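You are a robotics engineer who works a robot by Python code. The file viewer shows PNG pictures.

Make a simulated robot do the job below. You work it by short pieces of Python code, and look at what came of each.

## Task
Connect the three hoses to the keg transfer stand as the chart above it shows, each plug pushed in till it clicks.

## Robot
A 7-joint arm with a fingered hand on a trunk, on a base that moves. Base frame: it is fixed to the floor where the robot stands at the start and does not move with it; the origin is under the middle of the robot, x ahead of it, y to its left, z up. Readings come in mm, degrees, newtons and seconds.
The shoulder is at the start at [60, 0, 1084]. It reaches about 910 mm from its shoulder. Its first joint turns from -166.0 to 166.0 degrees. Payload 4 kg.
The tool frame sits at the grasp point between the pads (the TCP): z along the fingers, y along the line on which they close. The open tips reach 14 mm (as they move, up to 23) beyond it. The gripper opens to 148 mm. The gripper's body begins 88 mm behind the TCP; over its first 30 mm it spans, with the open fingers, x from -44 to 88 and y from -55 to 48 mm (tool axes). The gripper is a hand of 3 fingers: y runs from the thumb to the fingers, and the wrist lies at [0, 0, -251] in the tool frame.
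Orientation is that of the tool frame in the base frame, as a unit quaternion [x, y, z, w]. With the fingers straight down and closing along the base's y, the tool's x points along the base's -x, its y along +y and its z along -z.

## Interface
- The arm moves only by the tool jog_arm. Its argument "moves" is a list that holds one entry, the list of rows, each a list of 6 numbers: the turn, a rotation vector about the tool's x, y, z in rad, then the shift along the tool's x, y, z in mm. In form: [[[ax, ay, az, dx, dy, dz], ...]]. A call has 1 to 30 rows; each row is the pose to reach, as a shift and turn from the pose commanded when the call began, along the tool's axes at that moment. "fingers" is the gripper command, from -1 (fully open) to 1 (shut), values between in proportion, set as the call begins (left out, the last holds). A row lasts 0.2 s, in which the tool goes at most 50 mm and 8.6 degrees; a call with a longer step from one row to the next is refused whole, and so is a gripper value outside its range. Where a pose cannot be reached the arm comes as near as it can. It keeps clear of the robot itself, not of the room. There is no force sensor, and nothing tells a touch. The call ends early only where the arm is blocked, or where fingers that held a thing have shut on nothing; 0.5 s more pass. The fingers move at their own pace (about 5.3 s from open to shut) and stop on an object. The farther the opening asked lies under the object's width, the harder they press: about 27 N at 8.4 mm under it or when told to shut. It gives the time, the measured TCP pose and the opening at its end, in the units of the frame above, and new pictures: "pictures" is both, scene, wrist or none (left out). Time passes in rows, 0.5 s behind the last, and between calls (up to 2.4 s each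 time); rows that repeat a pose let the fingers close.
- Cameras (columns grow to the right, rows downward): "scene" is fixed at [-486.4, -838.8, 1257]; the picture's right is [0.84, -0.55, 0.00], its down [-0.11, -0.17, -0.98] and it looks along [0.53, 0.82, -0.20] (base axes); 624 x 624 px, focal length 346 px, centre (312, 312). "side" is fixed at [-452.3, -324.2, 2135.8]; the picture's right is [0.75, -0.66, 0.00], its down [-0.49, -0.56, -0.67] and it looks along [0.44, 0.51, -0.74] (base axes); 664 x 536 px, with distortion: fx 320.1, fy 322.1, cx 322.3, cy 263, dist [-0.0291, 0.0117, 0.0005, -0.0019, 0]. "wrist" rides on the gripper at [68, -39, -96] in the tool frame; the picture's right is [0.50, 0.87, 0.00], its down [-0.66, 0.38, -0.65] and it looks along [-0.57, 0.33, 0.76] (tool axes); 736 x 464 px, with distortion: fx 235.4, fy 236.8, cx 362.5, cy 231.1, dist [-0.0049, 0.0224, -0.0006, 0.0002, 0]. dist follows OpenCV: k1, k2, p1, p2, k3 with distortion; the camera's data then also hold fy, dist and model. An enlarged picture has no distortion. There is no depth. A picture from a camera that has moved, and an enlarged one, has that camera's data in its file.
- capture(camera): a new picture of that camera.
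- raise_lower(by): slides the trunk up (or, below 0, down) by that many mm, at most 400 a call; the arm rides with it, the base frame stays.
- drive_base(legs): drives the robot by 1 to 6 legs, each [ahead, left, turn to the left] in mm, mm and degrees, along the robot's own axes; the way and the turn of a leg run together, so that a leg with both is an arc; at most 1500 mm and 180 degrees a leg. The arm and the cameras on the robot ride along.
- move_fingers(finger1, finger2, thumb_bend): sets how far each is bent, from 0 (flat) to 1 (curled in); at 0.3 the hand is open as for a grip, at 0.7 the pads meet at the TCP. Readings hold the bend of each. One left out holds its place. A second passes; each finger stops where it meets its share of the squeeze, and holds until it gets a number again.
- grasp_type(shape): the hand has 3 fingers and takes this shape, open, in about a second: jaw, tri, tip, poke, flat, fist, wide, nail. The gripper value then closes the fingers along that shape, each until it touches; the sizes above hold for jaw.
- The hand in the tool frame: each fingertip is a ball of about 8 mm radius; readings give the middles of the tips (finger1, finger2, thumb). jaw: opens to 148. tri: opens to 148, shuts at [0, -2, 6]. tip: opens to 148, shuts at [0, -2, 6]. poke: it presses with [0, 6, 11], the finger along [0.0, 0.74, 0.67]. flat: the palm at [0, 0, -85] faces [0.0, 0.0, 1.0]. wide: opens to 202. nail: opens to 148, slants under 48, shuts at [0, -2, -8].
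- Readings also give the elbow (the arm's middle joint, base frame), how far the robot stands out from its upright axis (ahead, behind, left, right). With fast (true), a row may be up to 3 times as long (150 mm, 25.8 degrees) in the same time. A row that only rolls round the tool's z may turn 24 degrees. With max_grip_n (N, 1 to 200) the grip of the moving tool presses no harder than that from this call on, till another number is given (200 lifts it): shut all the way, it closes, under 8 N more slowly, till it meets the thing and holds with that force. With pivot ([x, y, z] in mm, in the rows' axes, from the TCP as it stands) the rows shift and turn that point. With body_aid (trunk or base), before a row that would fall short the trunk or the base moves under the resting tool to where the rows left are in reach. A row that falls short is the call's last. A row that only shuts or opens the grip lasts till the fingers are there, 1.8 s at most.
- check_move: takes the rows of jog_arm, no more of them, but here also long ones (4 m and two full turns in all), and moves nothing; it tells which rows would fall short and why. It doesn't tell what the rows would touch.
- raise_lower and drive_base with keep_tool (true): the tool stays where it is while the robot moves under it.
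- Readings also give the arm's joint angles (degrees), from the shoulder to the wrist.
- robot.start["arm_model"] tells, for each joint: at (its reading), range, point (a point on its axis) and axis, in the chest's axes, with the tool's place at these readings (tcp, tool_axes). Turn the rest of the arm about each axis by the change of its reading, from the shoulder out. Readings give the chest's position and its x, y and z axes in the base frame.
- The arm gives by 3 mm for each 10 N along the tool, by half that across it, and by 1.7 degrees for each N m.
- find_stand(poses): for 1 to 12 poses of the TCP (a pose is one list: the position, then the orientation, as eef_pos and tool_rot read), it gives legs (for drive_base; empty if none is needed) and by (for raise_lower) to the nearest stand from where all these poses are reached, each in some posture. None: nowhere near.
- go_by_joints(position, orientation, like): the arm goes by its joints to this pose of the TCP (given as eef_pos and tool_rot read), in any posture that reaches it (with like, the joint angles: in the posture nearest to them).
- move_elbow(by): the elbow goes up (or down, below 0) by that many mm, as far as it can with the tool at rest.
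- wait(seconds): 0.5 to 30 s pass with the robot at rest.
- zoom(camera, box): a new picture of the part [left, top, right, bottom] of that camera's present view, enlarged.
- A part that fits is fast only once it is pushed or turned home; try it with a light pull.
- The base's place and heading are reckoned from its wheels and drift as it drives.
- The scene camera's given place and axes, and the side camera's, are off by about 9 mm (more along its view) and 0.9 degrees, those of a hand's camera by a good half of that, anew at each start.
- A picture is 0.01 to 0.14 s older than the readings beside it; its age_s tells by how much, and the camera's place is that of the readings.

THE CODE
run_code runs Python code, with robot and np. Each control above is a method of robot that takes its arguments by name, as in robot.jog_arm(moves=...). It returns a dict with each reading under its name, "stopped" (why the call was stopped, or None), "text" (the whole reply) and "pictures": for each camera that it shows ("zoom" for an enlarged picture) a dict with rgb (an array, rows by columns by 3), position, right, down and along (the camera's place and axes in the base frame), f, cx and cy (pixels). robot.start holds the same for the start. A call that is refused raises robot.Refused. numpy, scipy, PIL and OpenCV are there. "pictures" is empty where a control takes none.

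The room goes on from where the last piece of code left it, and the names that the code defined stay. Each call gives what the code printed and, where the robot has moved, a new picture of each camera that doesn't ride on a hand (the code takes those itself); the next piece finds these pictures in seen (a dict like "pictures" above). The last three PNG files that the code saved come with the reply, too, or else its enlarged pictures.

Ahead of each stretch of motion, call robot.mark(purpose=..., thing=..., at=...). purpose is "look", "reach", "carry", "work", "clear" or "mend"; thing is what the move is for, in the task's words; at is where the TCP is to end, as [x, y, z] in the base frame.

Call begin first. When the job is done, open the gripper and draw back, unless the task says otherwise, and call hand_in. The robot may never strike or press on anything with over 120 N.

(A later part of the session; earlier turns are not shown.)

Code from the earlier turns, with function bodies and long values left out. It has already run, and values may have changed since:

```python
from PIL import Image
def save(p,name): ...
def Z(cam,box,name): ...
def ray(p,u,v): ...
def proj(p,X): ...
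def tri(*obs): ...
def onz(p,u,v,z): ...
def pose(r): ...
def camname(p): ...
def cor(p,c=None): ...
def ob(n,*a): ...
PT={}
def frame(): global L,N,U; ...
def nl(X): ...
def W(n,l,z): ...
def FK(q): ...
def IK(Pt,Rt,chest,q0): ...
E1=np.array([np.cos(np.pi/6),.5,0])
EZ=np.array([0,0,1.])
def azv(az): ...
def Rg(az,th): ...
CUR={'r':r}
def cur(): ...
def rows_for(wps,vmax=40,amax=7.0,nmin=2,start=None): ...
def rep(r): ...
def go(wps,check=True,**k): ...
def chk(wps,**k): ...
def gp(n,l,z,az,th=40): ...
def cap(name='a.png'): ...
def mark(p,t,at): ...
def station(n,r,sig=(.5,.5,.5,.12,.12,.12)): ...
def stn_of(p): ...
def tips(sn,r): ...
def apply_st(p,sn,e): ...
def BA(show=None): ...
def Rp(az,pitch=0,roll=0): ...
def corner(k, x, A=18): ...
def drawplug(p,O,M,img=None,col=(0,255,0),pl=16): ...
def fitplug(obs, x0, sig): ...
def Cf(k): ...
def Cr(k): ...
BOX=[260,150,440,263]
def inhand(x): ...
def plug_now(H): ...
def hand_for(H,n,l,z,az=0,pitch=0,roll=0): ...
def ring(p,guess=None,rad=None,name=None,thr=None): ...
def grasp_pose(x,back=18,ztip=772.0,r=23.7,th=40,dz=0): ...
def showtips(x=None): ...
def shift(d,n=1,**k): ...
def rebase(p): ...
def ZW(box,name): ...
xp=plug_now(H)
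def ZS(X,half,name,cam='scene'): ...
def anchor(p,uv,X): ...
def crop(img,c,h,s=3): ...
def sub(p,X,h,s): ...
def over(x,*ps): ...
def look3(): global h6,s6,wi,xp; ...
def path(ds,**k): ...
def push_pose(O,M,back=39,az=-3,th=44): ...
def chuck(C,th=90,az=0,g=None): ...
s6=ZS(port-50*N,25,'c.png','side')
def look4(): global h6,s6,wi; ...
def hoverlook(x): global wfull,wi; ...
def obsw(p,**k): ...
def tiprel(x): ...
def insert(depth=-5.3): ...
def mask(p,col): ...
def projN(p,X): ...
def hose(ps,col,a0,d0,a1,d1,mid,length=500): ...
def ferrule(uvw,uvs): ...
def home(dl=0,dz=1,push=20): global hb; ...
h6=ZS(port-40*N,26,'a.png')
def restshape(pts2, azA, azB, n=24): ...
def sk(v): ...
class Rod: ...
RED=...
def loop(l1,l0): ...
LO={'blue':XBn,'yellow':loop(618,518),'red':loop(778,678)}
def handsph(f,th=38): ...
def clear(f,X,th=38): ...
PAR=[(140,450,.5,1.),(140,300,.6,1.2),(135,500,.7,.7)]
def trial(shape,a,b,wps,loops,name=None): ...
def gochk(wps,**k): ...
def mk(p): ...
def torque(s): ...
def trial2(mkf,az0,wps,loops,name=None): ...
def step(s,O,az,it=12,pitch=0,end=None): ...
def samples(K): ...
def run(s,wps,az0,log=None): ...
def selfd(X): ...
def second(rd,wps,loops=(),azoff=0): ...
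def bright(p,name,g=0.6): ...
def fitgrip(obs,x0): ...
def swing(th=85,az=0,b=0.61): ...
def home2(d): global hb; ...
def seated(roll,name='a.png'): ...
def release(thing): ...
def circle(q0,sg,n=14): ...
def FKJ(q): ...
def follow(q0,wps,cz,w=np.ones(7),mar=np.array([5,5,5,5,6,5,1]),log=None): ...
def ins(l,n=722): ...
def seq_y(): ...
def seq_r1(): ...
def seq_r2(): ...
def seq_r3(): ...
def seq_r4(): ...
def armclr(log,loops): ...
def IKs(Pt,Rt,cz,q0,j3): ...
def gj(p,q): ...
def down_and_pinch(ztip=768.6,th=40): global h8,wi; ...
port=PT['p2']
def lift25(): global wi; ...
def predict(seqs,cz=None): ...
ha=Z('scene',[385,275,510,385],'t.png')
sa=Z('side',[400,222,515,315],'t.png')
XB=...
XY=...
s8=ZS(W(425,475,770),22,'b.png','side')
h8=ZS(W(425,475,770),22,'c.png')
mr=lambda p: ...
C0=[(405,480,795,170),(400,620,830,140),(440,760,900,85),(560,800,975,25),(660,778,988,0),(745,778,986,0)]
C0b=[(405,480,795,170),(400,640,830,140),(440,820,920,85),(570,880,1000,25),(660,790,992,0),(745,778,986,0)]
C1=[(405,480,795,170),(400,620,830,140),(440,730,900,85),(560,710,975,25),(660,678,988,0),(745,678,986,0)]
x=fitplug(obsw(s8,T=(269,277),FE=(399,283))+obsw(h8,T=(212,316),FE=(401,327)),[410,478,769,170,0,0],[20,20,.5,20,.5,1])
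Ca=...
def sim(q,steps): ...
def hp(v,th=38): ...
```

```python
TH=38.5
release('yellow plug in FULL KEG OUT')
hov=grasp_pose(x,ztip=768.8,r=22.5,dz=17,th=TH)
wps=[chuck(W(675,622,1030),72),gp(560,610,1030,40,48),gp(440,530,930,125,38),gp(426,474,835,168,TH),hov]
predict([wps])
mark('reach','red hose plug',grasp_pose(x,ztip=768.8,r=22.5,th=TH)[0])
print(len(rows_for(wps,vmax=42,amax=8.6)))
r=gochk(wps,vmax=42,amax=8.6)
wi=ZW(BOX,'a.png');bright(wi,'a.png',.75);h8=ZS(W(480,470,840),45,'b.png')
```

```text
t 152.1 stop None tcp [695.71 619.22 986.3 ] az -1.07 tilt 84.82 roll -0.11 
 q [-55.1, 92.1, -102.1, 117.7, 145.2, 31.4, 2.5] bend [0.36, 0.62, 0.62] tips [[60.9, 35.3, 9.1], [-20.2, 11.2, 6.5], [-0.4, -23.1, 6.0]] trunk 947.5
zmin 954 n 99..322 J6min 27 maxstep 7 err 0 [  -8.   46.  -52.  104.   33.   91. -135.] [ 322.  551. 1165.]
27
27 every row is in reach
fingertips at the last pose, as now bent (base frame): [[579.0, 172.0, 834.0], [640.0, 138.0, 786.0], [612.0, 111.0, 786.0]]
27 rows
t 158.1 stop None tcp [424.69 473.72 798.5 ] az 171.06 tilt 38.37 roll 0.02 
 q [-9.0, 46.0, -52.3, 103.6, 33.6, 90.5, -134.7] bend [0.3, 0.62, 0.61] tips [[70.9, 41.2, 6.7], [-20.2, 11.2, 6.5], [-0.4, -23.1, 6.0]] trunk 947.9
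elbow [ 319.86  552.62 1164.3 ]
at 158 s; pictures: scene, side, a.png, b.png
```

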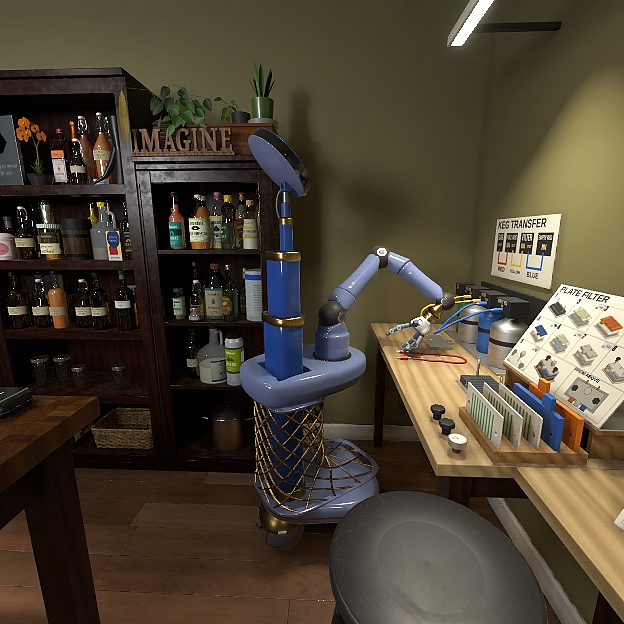

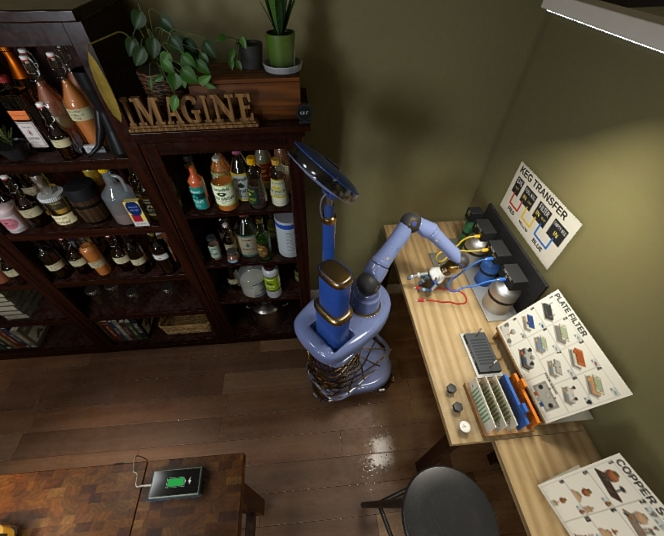

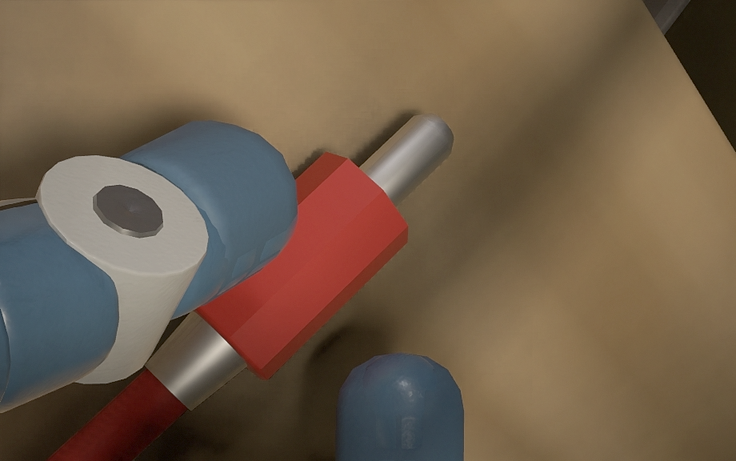

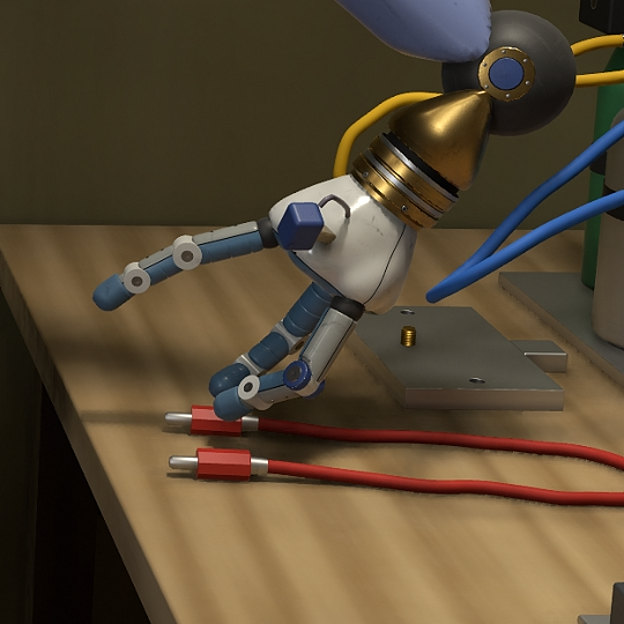

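```python
o_=obsw(wi,f2=(326,152),f1=(349,159),f0=(384,190),fm1=(409,227),fm2=(408,243),rm2=(268,380),T=(437,131),FE=(167,388))
fitplug(o_,np.r_[x[:2],769.0,x[3:]],[5,5,4,5,1,3])
x=fitplug(o_,np.r_[x[:2],769.0,x[3:]],[5,5,.4,5,1,3]);tiprel(x)
down_and_pinch(768.8,TH)
```

```text
fit [410.57 477.59 770.68 170.78   0.11   0.22] sd [0.11 0.3  0.51 0.44 0.67 1.09] res [ 0.57 -0.34 -0.02 -0.29  0.19  0.44 -0.26 -1.07 -0.17 -0.45 -0.98  0.4  -0.08  0.85  0.7   0.42]
fit [410.4  478.17 769.64 170.7   -0.05   0.21] sd [0.1  0.21 0.32 0.44 0.67 1.1 ] res [ 0.57  0.33 -0.12  0.26 -0.19  0.68 -0.88 -1.09 -0.84 -0.51 -0.43 -0.82 -1.06  1.75  2.09 -0.92]
tip fwd,left,up [-20.01 -17.76  16.37]
tip fwd,left,up [-20.56  21.85  16.74]
4 rows
t 159.3 stop None tcp [425.09 475.38 781.7 ] az 170.36 tilt 38.58 roll -0.41 
 q [-8.1, 47.9, -50.8, 103.5, 34.7, 89.1, -134.7] bend [0.3, 0.62, 0.63] tips [[70.9, 41.2, 6.7], [-18.8, 12.2, 6.1], [-0.2, -20.7, 5.4]] trunk 948.0
tip fwd,left,up [-19.1  -19.5    0.78]
tip fwd,left,up [-19.8   18.28   1.39]
tip z 770.7418946829632
NOT PINCHED [-19.45  -0.61   1.1 ]
at 159 s; pictures: scene, side, a.png, b.png
```

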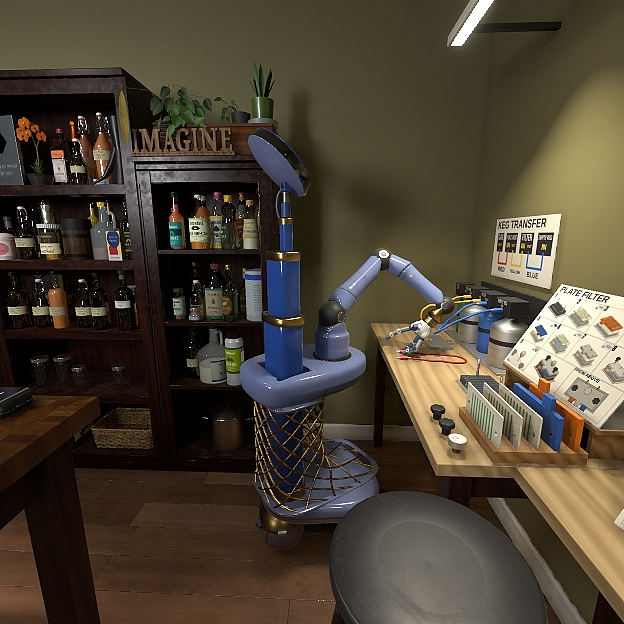

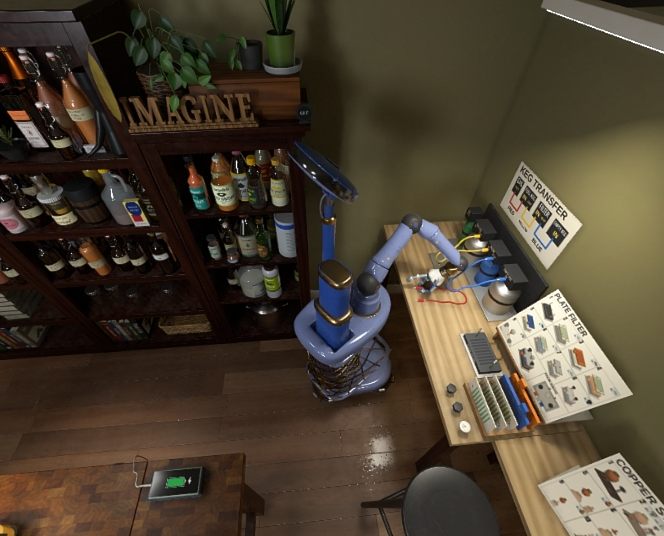

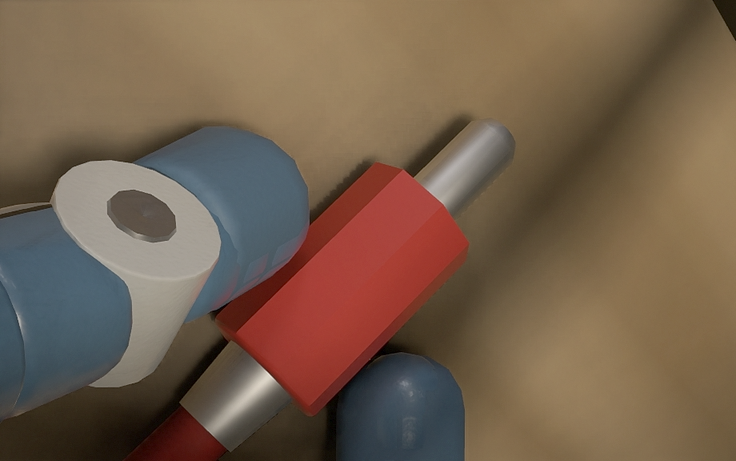

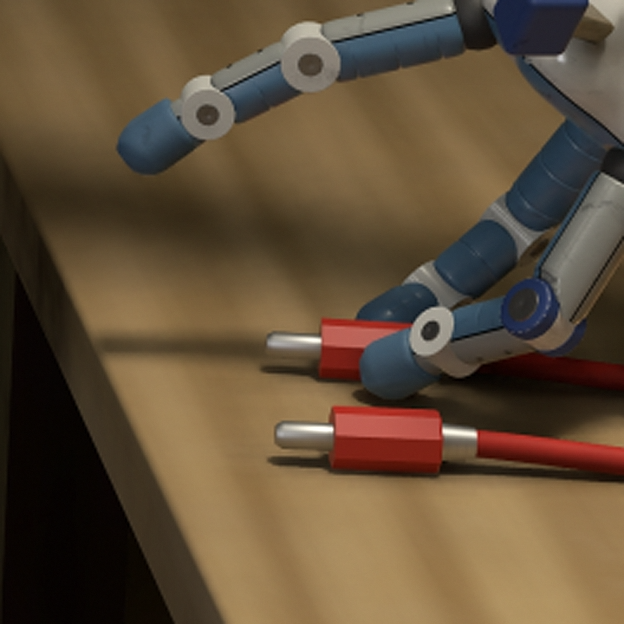

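```python
r=rep(robot.move_fingers(finger2=0.7,thumb_bend=0.66));tiprel(x)
t_=np.array(r['fingertips']);gap=np.linalg.norm(t_[1]-t_[2]);print(gap)
w_=ZW(BOX,'b.png')
port=PT['p0'];pn=nl(port)
if gap<30:
    mark('carry','red hose plug to GAS OUT',W(700,pn[1],1000));lift25();h8=ZS(W(x[0],x[1],795),22,'c.png')
```

```text
t 160.6 stop None tcp [423.35 475.21 780.3 ] az 170.67 tilt 38.61 roll 0.01 
 q [-8.0, 47.9, -50.7, 103.7, 34.9, 89.0, -134.8] bend [0.3, 0.68, 0.59] tips [[70.9, 41.2, 6.7], [-9.9, 4.3, 8.0], [-0.4, -22.5, 2.9]] trunk 947.9
tip fwd,left,up [-13.28  -7.85   0.39]
tip fwd,left,up [-20.49  20.11   1.13]
28.88771365130858
t 161.7 stop None tcp [424.28 474.28 804.2 ] az 170.73 tilt 38.49 roll -0.12 
 q [-9.5, 45.5, -53.0, 103.4, 33.4, 91.7, -134.2] bend [0.3, 0.68, 0.59] tips [[70.9, 41.2, 6.7], [-10.1, 3.6, 7.6], [0.6, -24.1, 3.1]] trunk 947.3
at 162 s; pictures: scene, side, b.png, a.png, c.png
```

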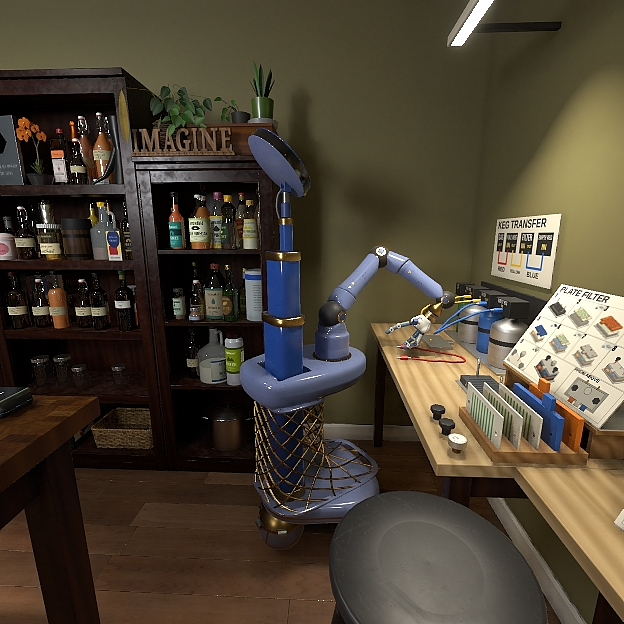

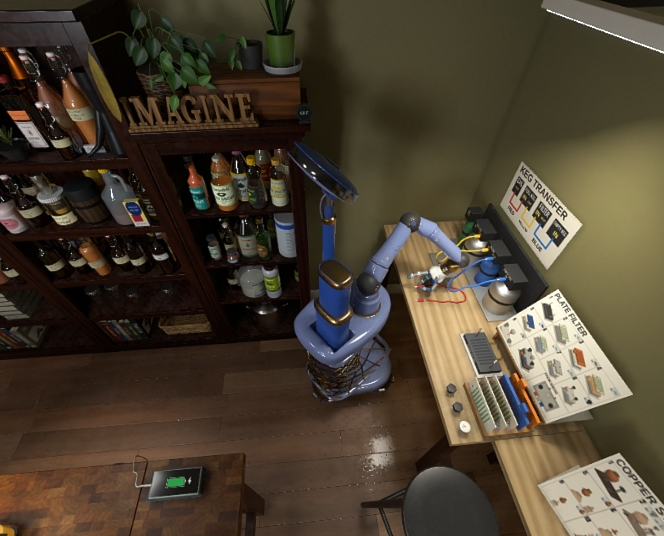

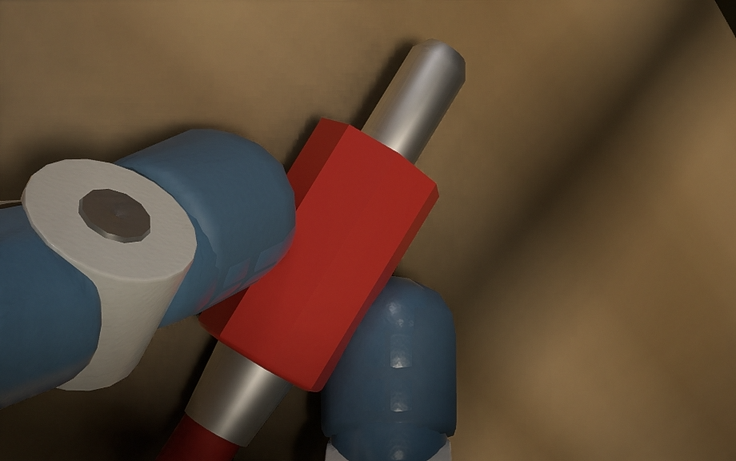

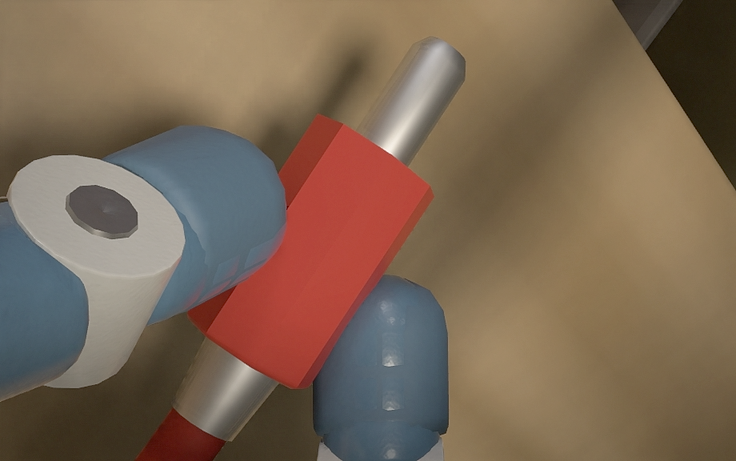

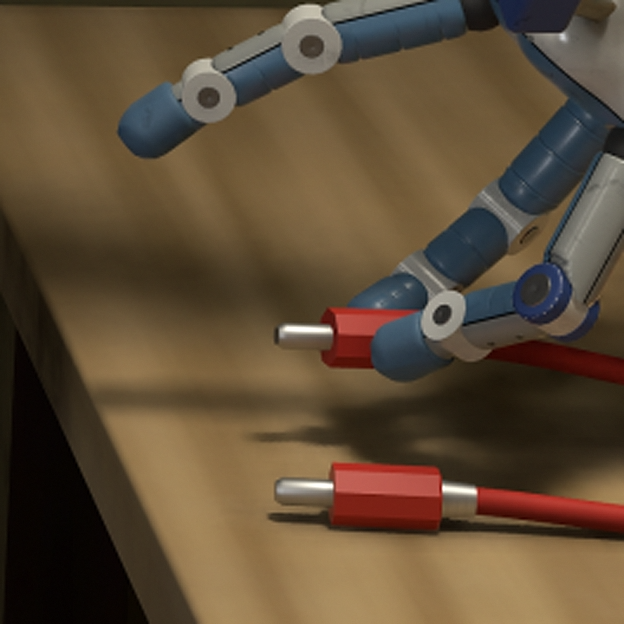

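```python
x=fitgrip(obsw(wi,f2=(318,115),f1=(343,122),f0=(392,154),fm1=(431,185),fm2=(434,195),r2=(188,312),rm1=(298,388),T=(441,56),FE=(201,427)),[405,466,793,190,0,0]);H=inhand(x)
r=rep(robot.move_fingers(thumb_bend=0.65));t_=np.array(r['fingertips']);print(np.linalg.norm(t_[1]-t_[2]))
wi=ZW(BOX,'a.png');h8=ZS(W(x[0],x[1],795),22,'c.png')
```

```text
grip fit [409.51 465.28 794.58 186.34   1.77   1.45] res [-0.85 -1.12  0.61  0.44  0.51 -1.28 -0.57 -0.87  0.19  1.63 -1.9   2.6  -0.04  0.54  0.59  0.59  1.37 -2.53  0.14]
 tip in plug frame [-18.54 -14.98   0.28]
 tip in plug frame [-16.83  15.01   0.21]
t 162.5 stop None tcp [424.08 474.39 804.  ] az 170.61 tilt 38.63 roll -0.14 
 q [-9.4, 45.6, -53.0, 103.3, 33.4, 91.7, -134.2] bend [0.3, 0.67, 0.65] tips [[70.9, 41.2, 6.7], [-10.3, 3.1, 8.8], [-0.3, -23.3, 9.0]] trunk 947.3
28.23118842698621
at 163 s; pictures: scene, side, a.png, c.png
```

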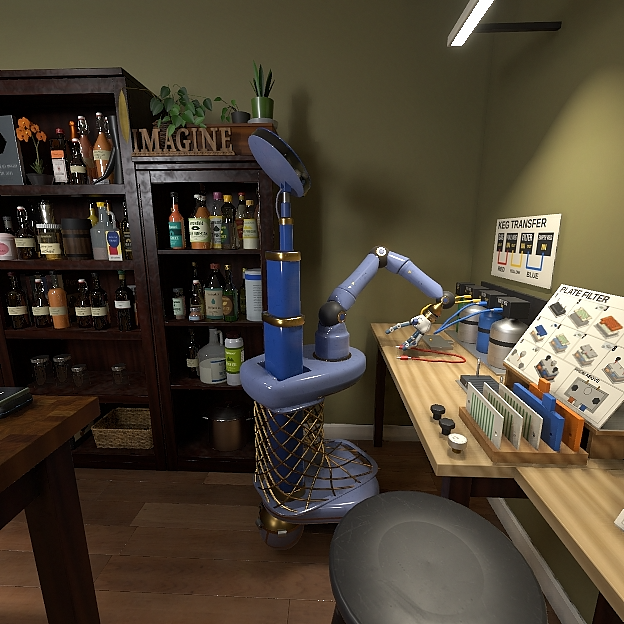

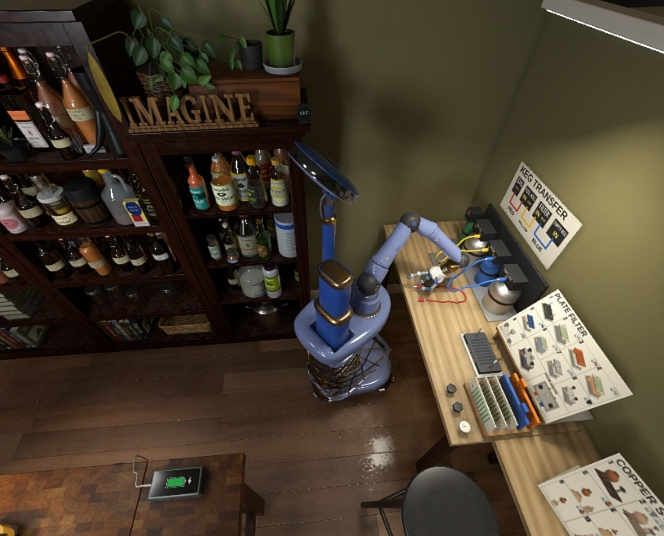

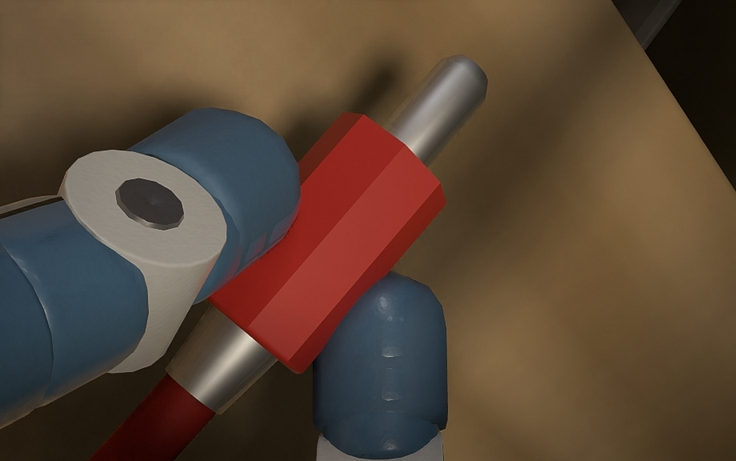

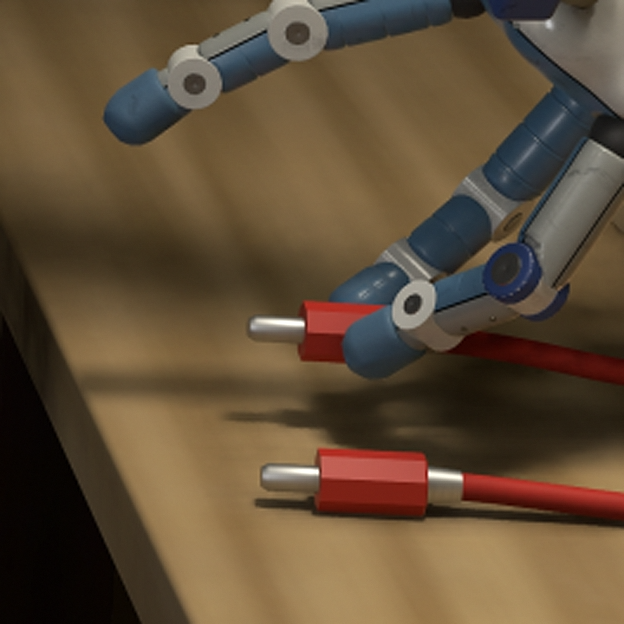

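```python
x=fitgrip(obsw(wi,f2=(344,112),f1=(363,114),f0=(405,146),fm1=(441,183),fm2=(446,203),r0=(246,329),rm1=(287,362),T=(466,74),FE=(191,394)),plug_now(H));H=inhand(x);ro=x[5]
UP=70
C2=[(408,470,795,176),(402,620,830,140),(440,760,870,85),(440,760,870+UP,85),(570,800,988,22),(662,778,990,0),(745,778,986,0)]
print('hand clr',{k:min(clear(np.r_[v[:3],v[3]-6],LO[k]) for v in samples(C2)) for k in('blue','yellow')})
for p in PAR:
    log=[];rd=mr(p).run(C2,170,log);f=rd.free()
    print('  free',f,'nmin',round(min(Y[:,0].min() for Y in log)),'clr',clear(f,LO['yellow']),'hose-loop',[round(min(np.linalg.norm(Y[:,None]-LO[k][None],axis=2).min() for Y in log)) for k in('blue','yellow')])
w1_=[hand_for(H,405,530,806,165,0,ro),hand_for(H,402,620,830,140,0,ro),hand_for(H,440,760,870,85,0,ro)]
w2_=[hand_for(H,570,800,988,22,0,ro),hand_for(H,662,pn[1],991,0,0,ro),hand_for(H,pn[0]-25,pn[1],pn[2]+2,0,-1,ro)]
sim(np.array(CUR['r']['joint angles']),[(w1_,947),(w2_+[hand_for(H,pn[0]-5,pn[1],pn[2],-3,-5,ro)],947+UP),([chuck(PT['p0']-47*N,60),chuck(PT['p0']-47*N,85)],947+UP),(seq_r3(),947+UP)])
```

```text
grip fit [ 407.03  469.06  791.7  -182.82    1.57   -6.07] res [-2.13 -1.02  0.47 -0.45  0.98 -1.79 -0.23 -0.2  -0.12  0.85  0.06 -0.03 -0.33  1.29  0.94  0.02 -1.05  0.05  1.74]
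 tip in plug frame [-17.88 -13.94  -0.18]
 tip in plug frame [-18.22  14.29  -0.11]
hand clr {'blue': 18, 'yellow': 1}
  free [ 402.  521.  764. -131.   -6.  -82.] nmin 389 clr 21 hose-loop [99, 71]
  free [ 397.  534.  765. -133.   -5.  -79.] nmin 382 clr 28 hose-loop [98, 70]
  free [ 419.  495.  764. -126.   -7.  -99.] nmin 394 clr 1 hose-loop [99, 72]
  zmin 1168 n 134..316 J4min 103 J6min 54 maxstep 2 err 0 [-60.  27. -75. 122.  78.  54. -42.] [ 134.  555. 1243.]
  zmin 1123 n 75..324 J4min 32 J6min 43 maxstep 9 err 0 [-20.  71. -88.  32.  61.  78.  93.] [ 324.  638. 1123.]
  zmin 995 n 121..313 J4min 36 J6min 8 maxstep 6 err 0 [-59.  94. -93.  94.  77.   8.  77.] [121. 728. 995.]
  zmin 1004 n 103..278 J4min 92 J6min 3 maxstep 16 err 0 [ -24.   53.  -38.  101.   15.   71. -154.] [ 278.  628. 1199.]
at 163 s; pictures: none, as the robot has not moved
```

```python
import inspect
def plug_at(pose,H):
    P,R=pose; X=P+R@H[0]; Rr=R@H[1]; d=nl(Rr[:,0]); return np.r_[nl(X),np.degrees(np.arctan2(d[1],d[0]))]
for w in w1_+w2_: print(plug_at(w,H), nl(w[0]))
print(plug_now(H))
print(np.array([nl(p) for p in LO['yellow']])[::4] if np.abs(LO['yellow'][0]-W(744,618,986)).max()<150 else LO['yellow'][::4])
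```

```text
[405. 530. 806. 165.] [422.46 531.69 818.75]
[402. 620. 830. 140.] [418.54 614.16 842.75]
[440. 760. 870.  85.] [444.7  743.1  882.75]
[570. 800. 988.  22.] [ 557.08  788.14 1000.75]
[662.   778.17 991.     0.  ] [ 645.57  772.01 1003.75]
[719.93 778.17 988.06   0.  ] [ 703.73  772.01 1001.1 ]
[407.03 469.06 791.7  177.18   1.57  -6.07]
[[704.92 618.34 986.04]
 [637.02 602.97 948.97]
 [585.25 572.57 898.21]
 [522.76 555.   885.68]
 [537.89 561.27 949.99]
 [610.73 540.5  966.62]
 [685.93 519.63 981.61]]
at 163 s; pictures: none, as the robot has not moved
```

```python
a_=ZS(W(560,560,880),130,'a.png'); b_=ZS(W(560,560,880),110,'b.png','side'); wi=robot.capture(camera='wrist')['pictures']['wrist']; Image.fromarray(wi['rgb']).save('c.png')
```

```text
at 163 s; pictures: a.png, b.png, c.png
```

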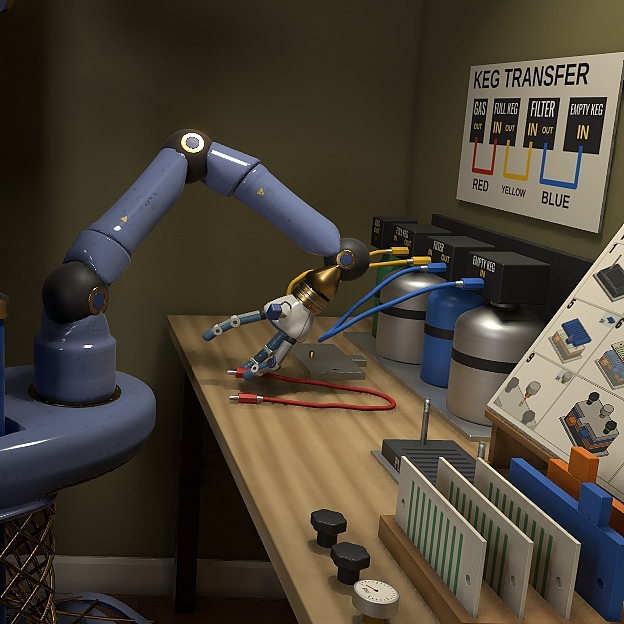

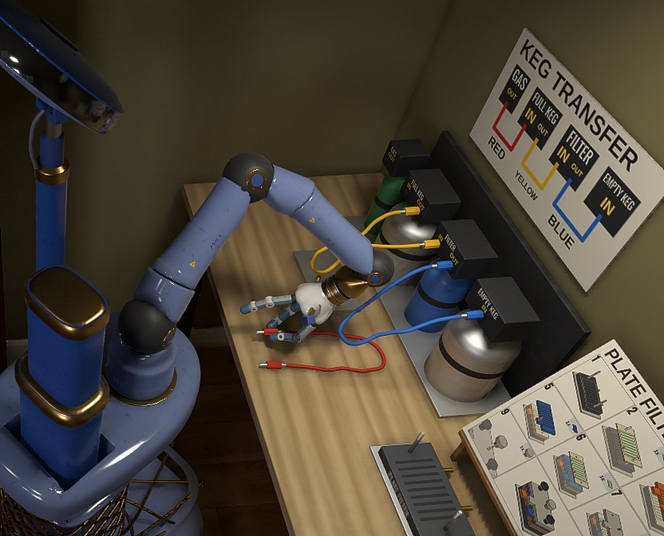

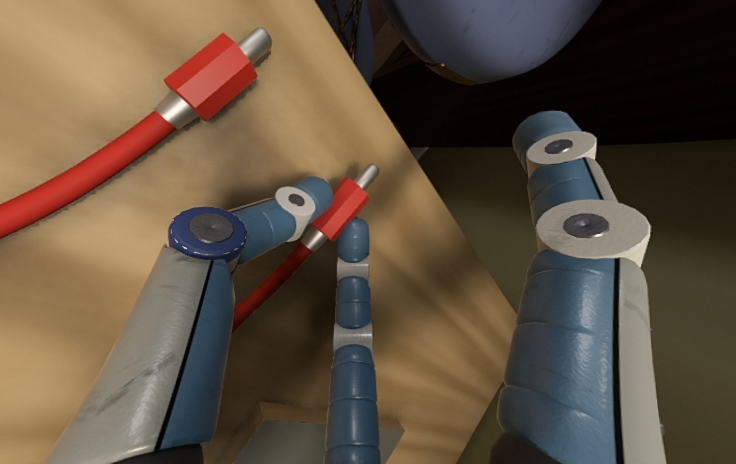

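```python
def pathclear(pts,th=37):
    pts=np.array(pts,float);out=[]
    for a,b in zip(pts[:-1],pts[1:]):
        out.append([clear(a+(b-a)*s,LO['yellow'],th) for s in(0,.25,.5,.75,1)])
    return out
s0=[407,469,792,177]
for pts in ([s0,[405,530,806,165],[402,620,830,140],[440,760,870,85]],
            [s0,[395,525,812,163],[388,615,840,135],[435,760,875,85]],
            [s0,[392,520,815,158],[388,615,845,128],[435,760,880,80]]):
    print(pathclear(pts))
    w=[hand_for(H,*p,1.0,ro) for p in pts[1:]]
    sim(np.array(CUR['r']['joint angles']),[(w,CUR['r']['chest position'][2]),(  [(w[-1][0]+70*U,w[-1][1])] ,CUR['r']['chest position'][2]+70)][:1])
```

```text
[[44, 37, 27, 17, 8], [8, 0, -4, -5, 1], [1, 14, 37, 66, 101]]
  zmin 1168 n 136..316 J4min 103 J6min 53 maxstep 2 err 0 [-60.  26. -74. 123.  79.  53. -44.] [ 136.  552. 1245.]
[[44, 40, 33, 26, 21], [21, 16, 13, 14, 21], [21, 29, 47, 73, 105]]
  zmin 1169 n 130..316 J4min 104 J6min 54 maxstep 2 err 0 [-62.  26. -76. 123.  79.  54. -43.] [ 130.  549. 1246.]
[[44, 43, 39, 36, 34], [34, 28, 24, 25, 31], [31, 37, 54, 80, 112]]
  zmin 1168 n 114..317 J4min 104 J6min 50 maxstep 3 err 0 [-69.  26. -81. 125.  79.  50. -38.] [ 114.  547. 1248.]
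at 163 s; pictures: none, as the robot has not moved
```

```python
pts=[s0,[393,522,814,160],[389,615,843,130],[440,760,880,83]]
print(pathclear(pts))
w1_=[hand_for(H,*p,1.0,ro) for p in pts[1:]]
cz=CUR['r']['chest position'][2]
q=np.array(CUR['r']['joint angles'])
q1,e,err=follow(q,w1_,cz);print(q1.round(),e.round())
Cc=port-47*N-1.5*U+0.5*L
sim(q1,[(w2_,cz+70),([hand_for(H,pn[0]-5,pn[1],pn[2],0,.7,ro)],cz+70),([chuck(Cc+1.5*U,60,0,6*EZ-5*E1),chuck(Cc,85,0)],cz+70),(seq_r3,cz+70)])
```

```text
[[44, 42, 36, 32, 29], [29, 23, 20, 21, 27], [27, 32, 49, 75, 105]]
[-64.  26. -78. 123.  79.  53. -40.] [ 126.  551. 1246.]
  zmin 1129 n 73..261 J4min 54 J6min 43 maxstep 4 err 0 [-34.  71. -90.  54.  61.  68.  82.] [ 261.  677. 1129.]
  zmin 1122 n 269..277 J4min 50 J6min 67 maxstep 2 err 0 [-31.  72. -90.  50.  62.  67.  84.] [ 277.  671. 1122.]
  zmin 991 n 121..270 J4min 52 J6min 9 maxstep 4 err 0 [-59.  95. -93.  93.  78.   9.  77.] [121. 728. 991.]
Traceback (most recent call last):
  File "code117", line 8, in <module>
    sim(q1,[(w2_,cz+70),([hand_for(H,pn[0]-5,pn[1],pn[2],0,.7,ro)],cz+70),([chuck(Cc+1.5*U,60,0,6*EZ-5*E1),chuck(Cc,85,0)],cz+70),(seq_r3,cz+70)])
    ~~~^^^^^^^^^^^^^^^^^^^^^^^^^^^^^^^^^^^^^^^^^^^^^^^^^^^^^^^^^^^^^^^^^^^^^^^^^^^^^^^^^^^^^^^^^^^^^^^^^^^^^^^^^^^^^^^^^^^^^^^^^^^^^^^^^^^^^^^^^^^
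  File "code107", line 11, in sim
    log=[];q,e,err=follow(q,w_,cz,log=log)
                   ~~~~~~^^^^^^^^^^^^^^^^^
  File "code89", line 10, in follow
    for row in rows_for(wps,vmax=12,amax=2.5,start=(P0,R0)):
               ~~~~~~~~^^^^^^^^^^^^^^^^^^^^^^^^^^^^^^^^^^^^
  File "code12", line 7, in rows_for
    Ps=np.array([P0]+[w[0] for w in wps]);Rs=Rot.from_matrix([R0]+[w[1] for w in wps])
                                    ^^^
TypeError: 'function' object is not iterable
at 163 s; pictures: none, as the robot has not moved
```

```python
mark('carry','red hose plug to GAS OUT',w2_[-1][0])
gochk(w1_,vmax=30,amax=7)
rep(robot.raise_lower(by=UP))
wi=ZW(BOX,'a.png');bright(wi,'a.png',.7);print(plug_now(H),CUR['r']['joint angles'])
```

```text
16 every row is in reach
fingertips at the last pose, as now bent (base frame): [[850.0, 379.0, 939.0], [803.0, 329.0, 882.0], [783.0, 348.0, 879.0]]
16 rows
t 166.2 stop None tcp [444.14 743.04 891.6 ] az 76.72 tilt 37.97 roll -0.06 
 q [-64.0, 25.7, -77.5, 122.7, 78.2, 52.7, -40.3] bend [0.3, 0.67, 0.65] tips [[70.9, 41.2, 6.7], [-10.3, 3.1, 8.8], [-0.3, -23.3, 9.0]] trunk 947.3
elbow [ 126.78  548.49 1249.5 ]
t 167.6 stop None tcp [443.19 743.83 961.8 ] az 76.77 tilt 37.96 roll 0.04 
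 q [-64.1, 25.9, -77.7, 122.6, 78.3, 52.8, -40.4] bend [0.3, 0.67, 0.65] tips [[70.9, 41.2, 6.7], [-10.3, 3.1, 8.8], [-0.3, -23.3, 9.0]] trunk 1016.8
[439.07 761.06 949.29  83.2    0.88  -6.18] [-64.1, 25.9, -77.7, 122.6, 78.3, 52.8, -40.4]
at 168 s; pictures: scene, side, a.png
```

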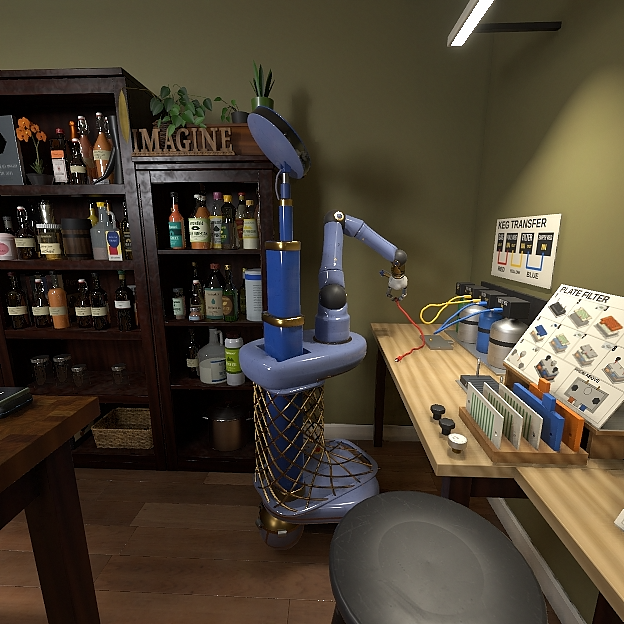

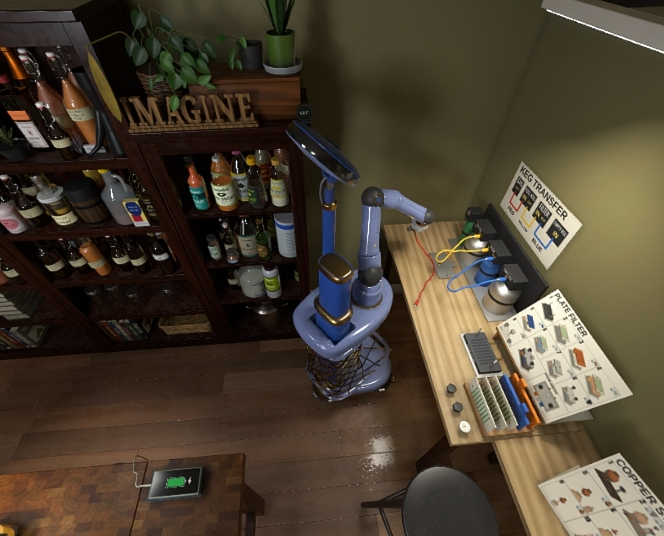

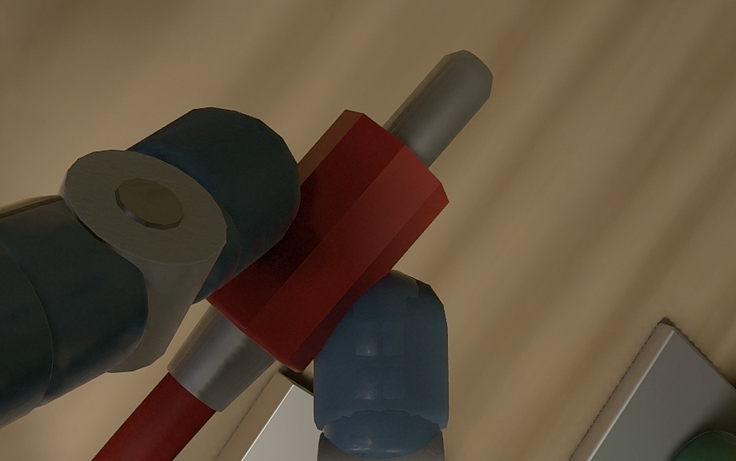

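```python
a_=ZS(W(520,580,860),70,'a.png'); b_=ZS(W(520,580,860),65,'b.png','side')
```

```text
at 168 s; pictures: a.png, b.png
```

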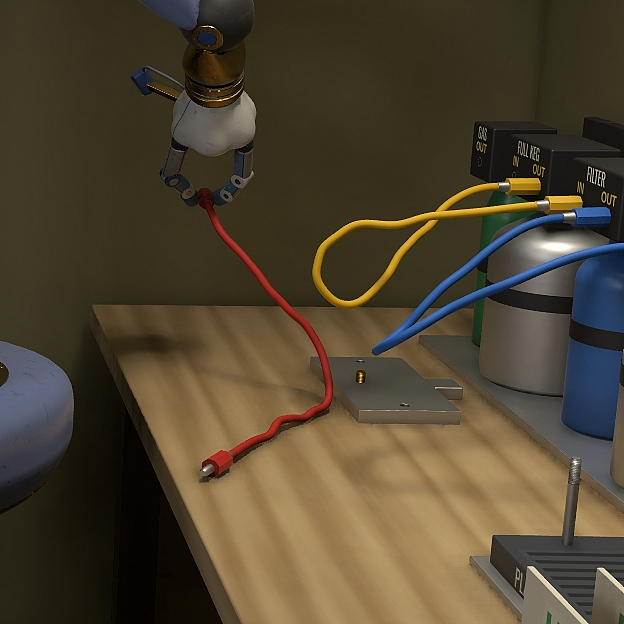

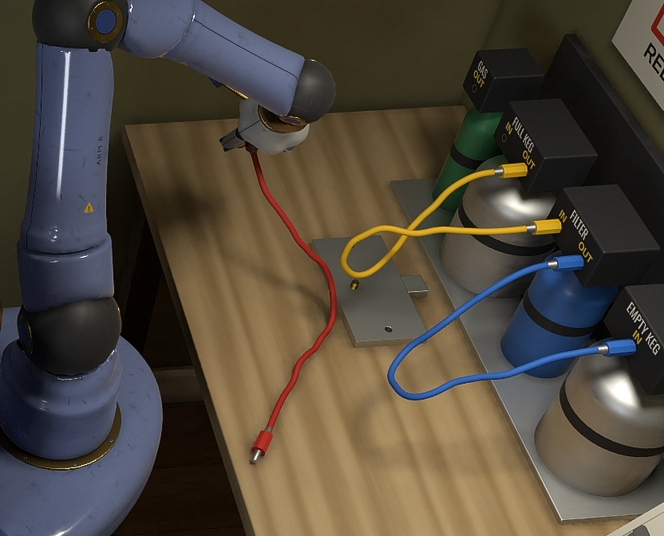

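```python
gochk(w2_,vmax=30,amax=7); look3()
```

```text
16 every row is in reach
fingertips at the last pose, as now bent (base frame): [[1075.0, 155.0, 1045.0], [1018.0, 197.0, 990.0], [1034.0, 220.0, 988.0]]
16 rows
t 171.2 stop None tcp [ 703.24  770.35 1002.  ] az -6.42 tilt 36.21 roll 0.33 
 q [-34.1, 69.9, -89.4, 54.3, 59.6, 67.4, 82.5] bend [0.3, 0.67, 0.65] tips [[70.9, 41.2, 6.7], [-10.3, 3.1, 8.8], [-0.3, -23.3, 9.0]] trunk 1016.8
elbow [ 257.29  677.18 1132.  ]
pred [-25.44  -1.77   2.91] [-0.2  -0.89 -6.26]
at 171 s; pictures: scene, side, a.png, b.png, c.png
```

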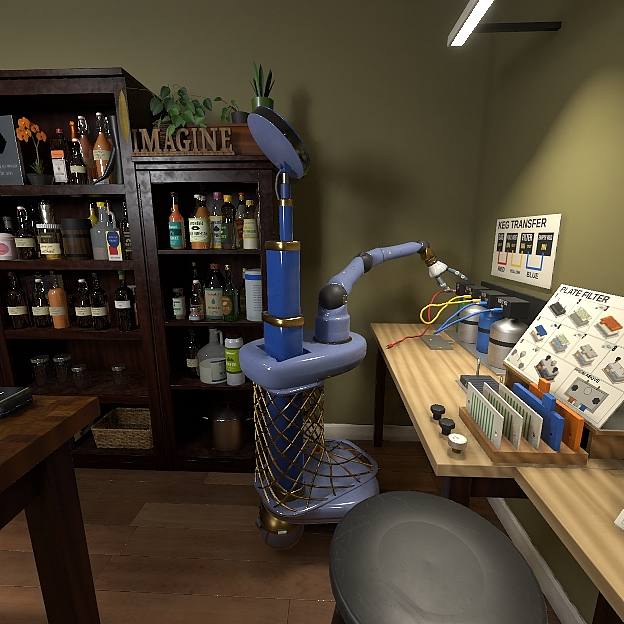

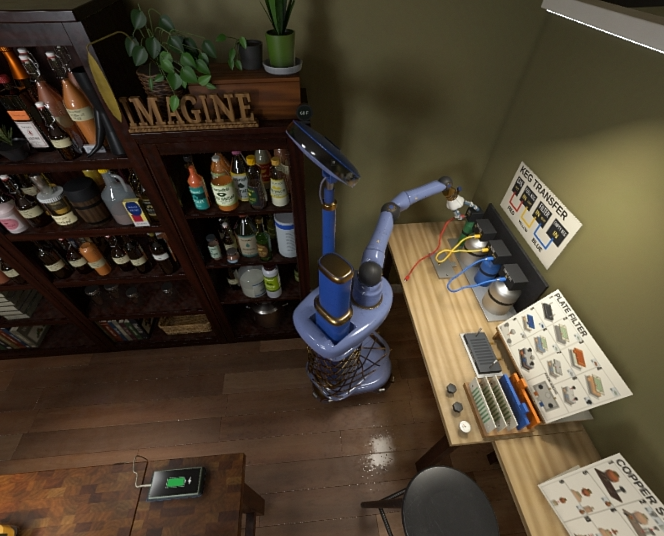

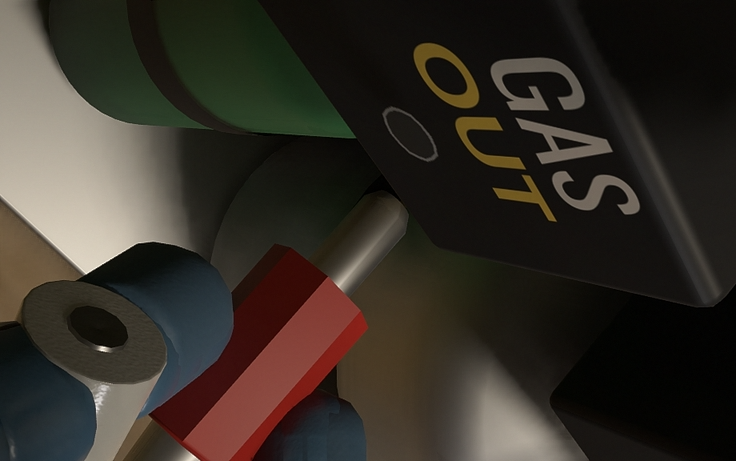

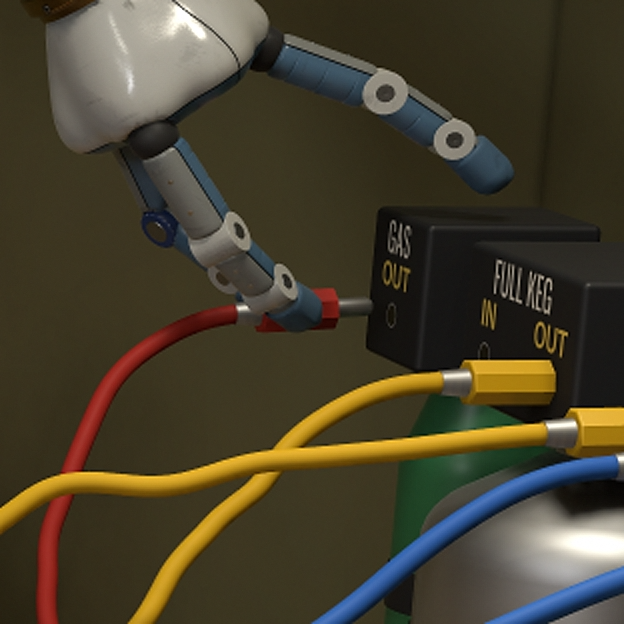

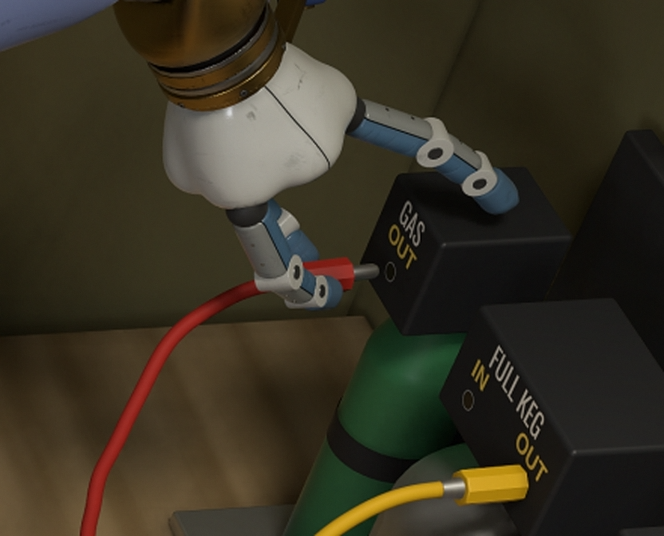

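```python
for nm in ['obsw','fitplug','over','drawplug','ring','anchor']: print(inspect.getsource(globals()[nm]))
A=anchor(wi,ring(wi,(410,134),38),port);B=anchor(h6,ring(h6,(391,315),17),port);C=anchor(s6,ring(s6,(390,272),13),port)
over(xp,A,B,C)
```

```text
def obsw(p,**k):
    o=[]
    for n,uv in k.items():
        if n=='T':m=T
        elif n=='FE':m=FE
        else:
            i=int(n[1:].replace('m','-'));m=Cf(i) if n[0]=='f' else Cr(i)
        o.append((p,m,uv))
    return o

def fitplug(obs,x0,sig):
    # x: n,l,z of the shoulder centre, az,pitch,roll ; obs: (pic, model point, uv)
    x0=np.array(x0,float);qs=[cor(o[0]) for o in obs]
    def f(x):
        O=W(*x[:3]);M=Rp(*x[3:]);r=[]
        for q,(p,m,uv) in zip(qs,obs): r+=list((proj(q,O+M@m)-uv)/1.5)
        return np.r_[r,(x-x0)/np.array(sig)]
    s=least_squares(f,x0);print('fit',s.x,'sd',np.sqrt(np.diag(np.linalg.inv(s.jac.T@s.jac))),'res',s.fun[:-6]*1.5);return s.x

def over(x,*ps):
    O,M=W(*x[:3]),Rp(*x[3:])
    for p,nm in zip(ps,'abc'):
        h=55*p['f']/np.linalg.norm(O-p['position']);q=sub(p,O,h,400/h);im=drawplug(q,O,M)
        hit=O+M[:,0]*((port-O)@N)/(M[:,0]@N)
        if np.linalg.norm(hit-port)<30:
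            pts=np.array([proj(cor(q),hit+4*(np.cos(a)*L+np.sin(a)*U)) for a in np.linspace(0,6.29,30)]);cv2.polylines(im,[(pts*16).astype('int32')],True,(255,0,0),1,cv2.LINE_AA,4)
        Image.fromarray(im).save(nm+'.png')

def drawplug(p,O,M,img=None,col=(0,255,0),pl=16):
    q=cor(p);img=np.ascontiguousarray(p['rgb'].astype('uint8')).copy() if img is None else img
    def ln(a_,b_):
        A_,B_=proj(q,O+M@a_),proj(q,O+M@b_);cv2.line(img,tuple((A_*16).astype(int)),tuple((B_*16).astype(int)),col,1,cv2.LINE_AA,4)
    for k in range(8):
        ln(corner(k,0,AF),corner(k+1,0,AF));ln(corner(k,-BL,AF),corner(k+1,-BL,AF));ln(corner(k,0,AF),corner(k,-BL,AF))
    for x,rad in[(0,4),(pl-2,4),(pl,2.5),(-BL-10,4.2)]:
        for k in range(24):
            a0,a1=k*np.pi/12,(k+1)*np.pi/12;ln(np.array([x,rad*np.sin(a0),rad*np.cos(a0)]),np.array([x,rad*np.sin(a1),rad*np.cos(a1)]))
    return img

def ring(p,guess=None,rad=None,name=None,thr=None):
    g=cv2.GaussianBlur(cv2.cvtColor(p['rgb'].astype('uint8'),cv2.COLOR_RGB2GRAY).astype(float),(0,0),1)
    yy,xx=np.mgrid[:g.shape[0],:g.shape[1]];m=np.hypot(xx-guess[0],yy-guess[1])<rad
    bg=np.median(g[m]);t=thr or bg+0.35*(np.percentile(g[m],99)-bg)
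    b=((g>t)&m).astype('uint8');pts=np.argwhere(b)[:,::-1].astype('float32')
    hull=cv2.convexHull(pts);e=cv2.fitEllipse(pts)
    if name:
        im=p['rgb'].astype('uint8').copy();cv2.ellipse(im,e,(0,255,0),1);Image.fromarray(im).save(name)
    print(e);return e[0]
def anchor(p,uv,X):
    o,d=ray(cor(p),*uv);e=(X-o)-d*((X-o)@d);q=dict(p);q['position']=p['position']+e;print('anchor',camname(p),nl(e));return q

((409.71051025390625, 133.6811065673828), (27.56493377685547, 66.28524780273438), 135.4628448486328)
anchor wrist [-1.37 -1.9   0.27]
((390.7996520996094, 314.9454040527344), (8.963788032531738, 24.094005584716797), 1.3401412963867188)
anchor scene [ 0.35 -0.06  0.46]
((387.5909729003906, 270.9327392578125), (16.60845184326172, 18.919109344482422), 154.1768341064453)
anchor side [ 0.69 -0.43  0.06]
at 171 s; pictures: a.png, b.png, c.png
```

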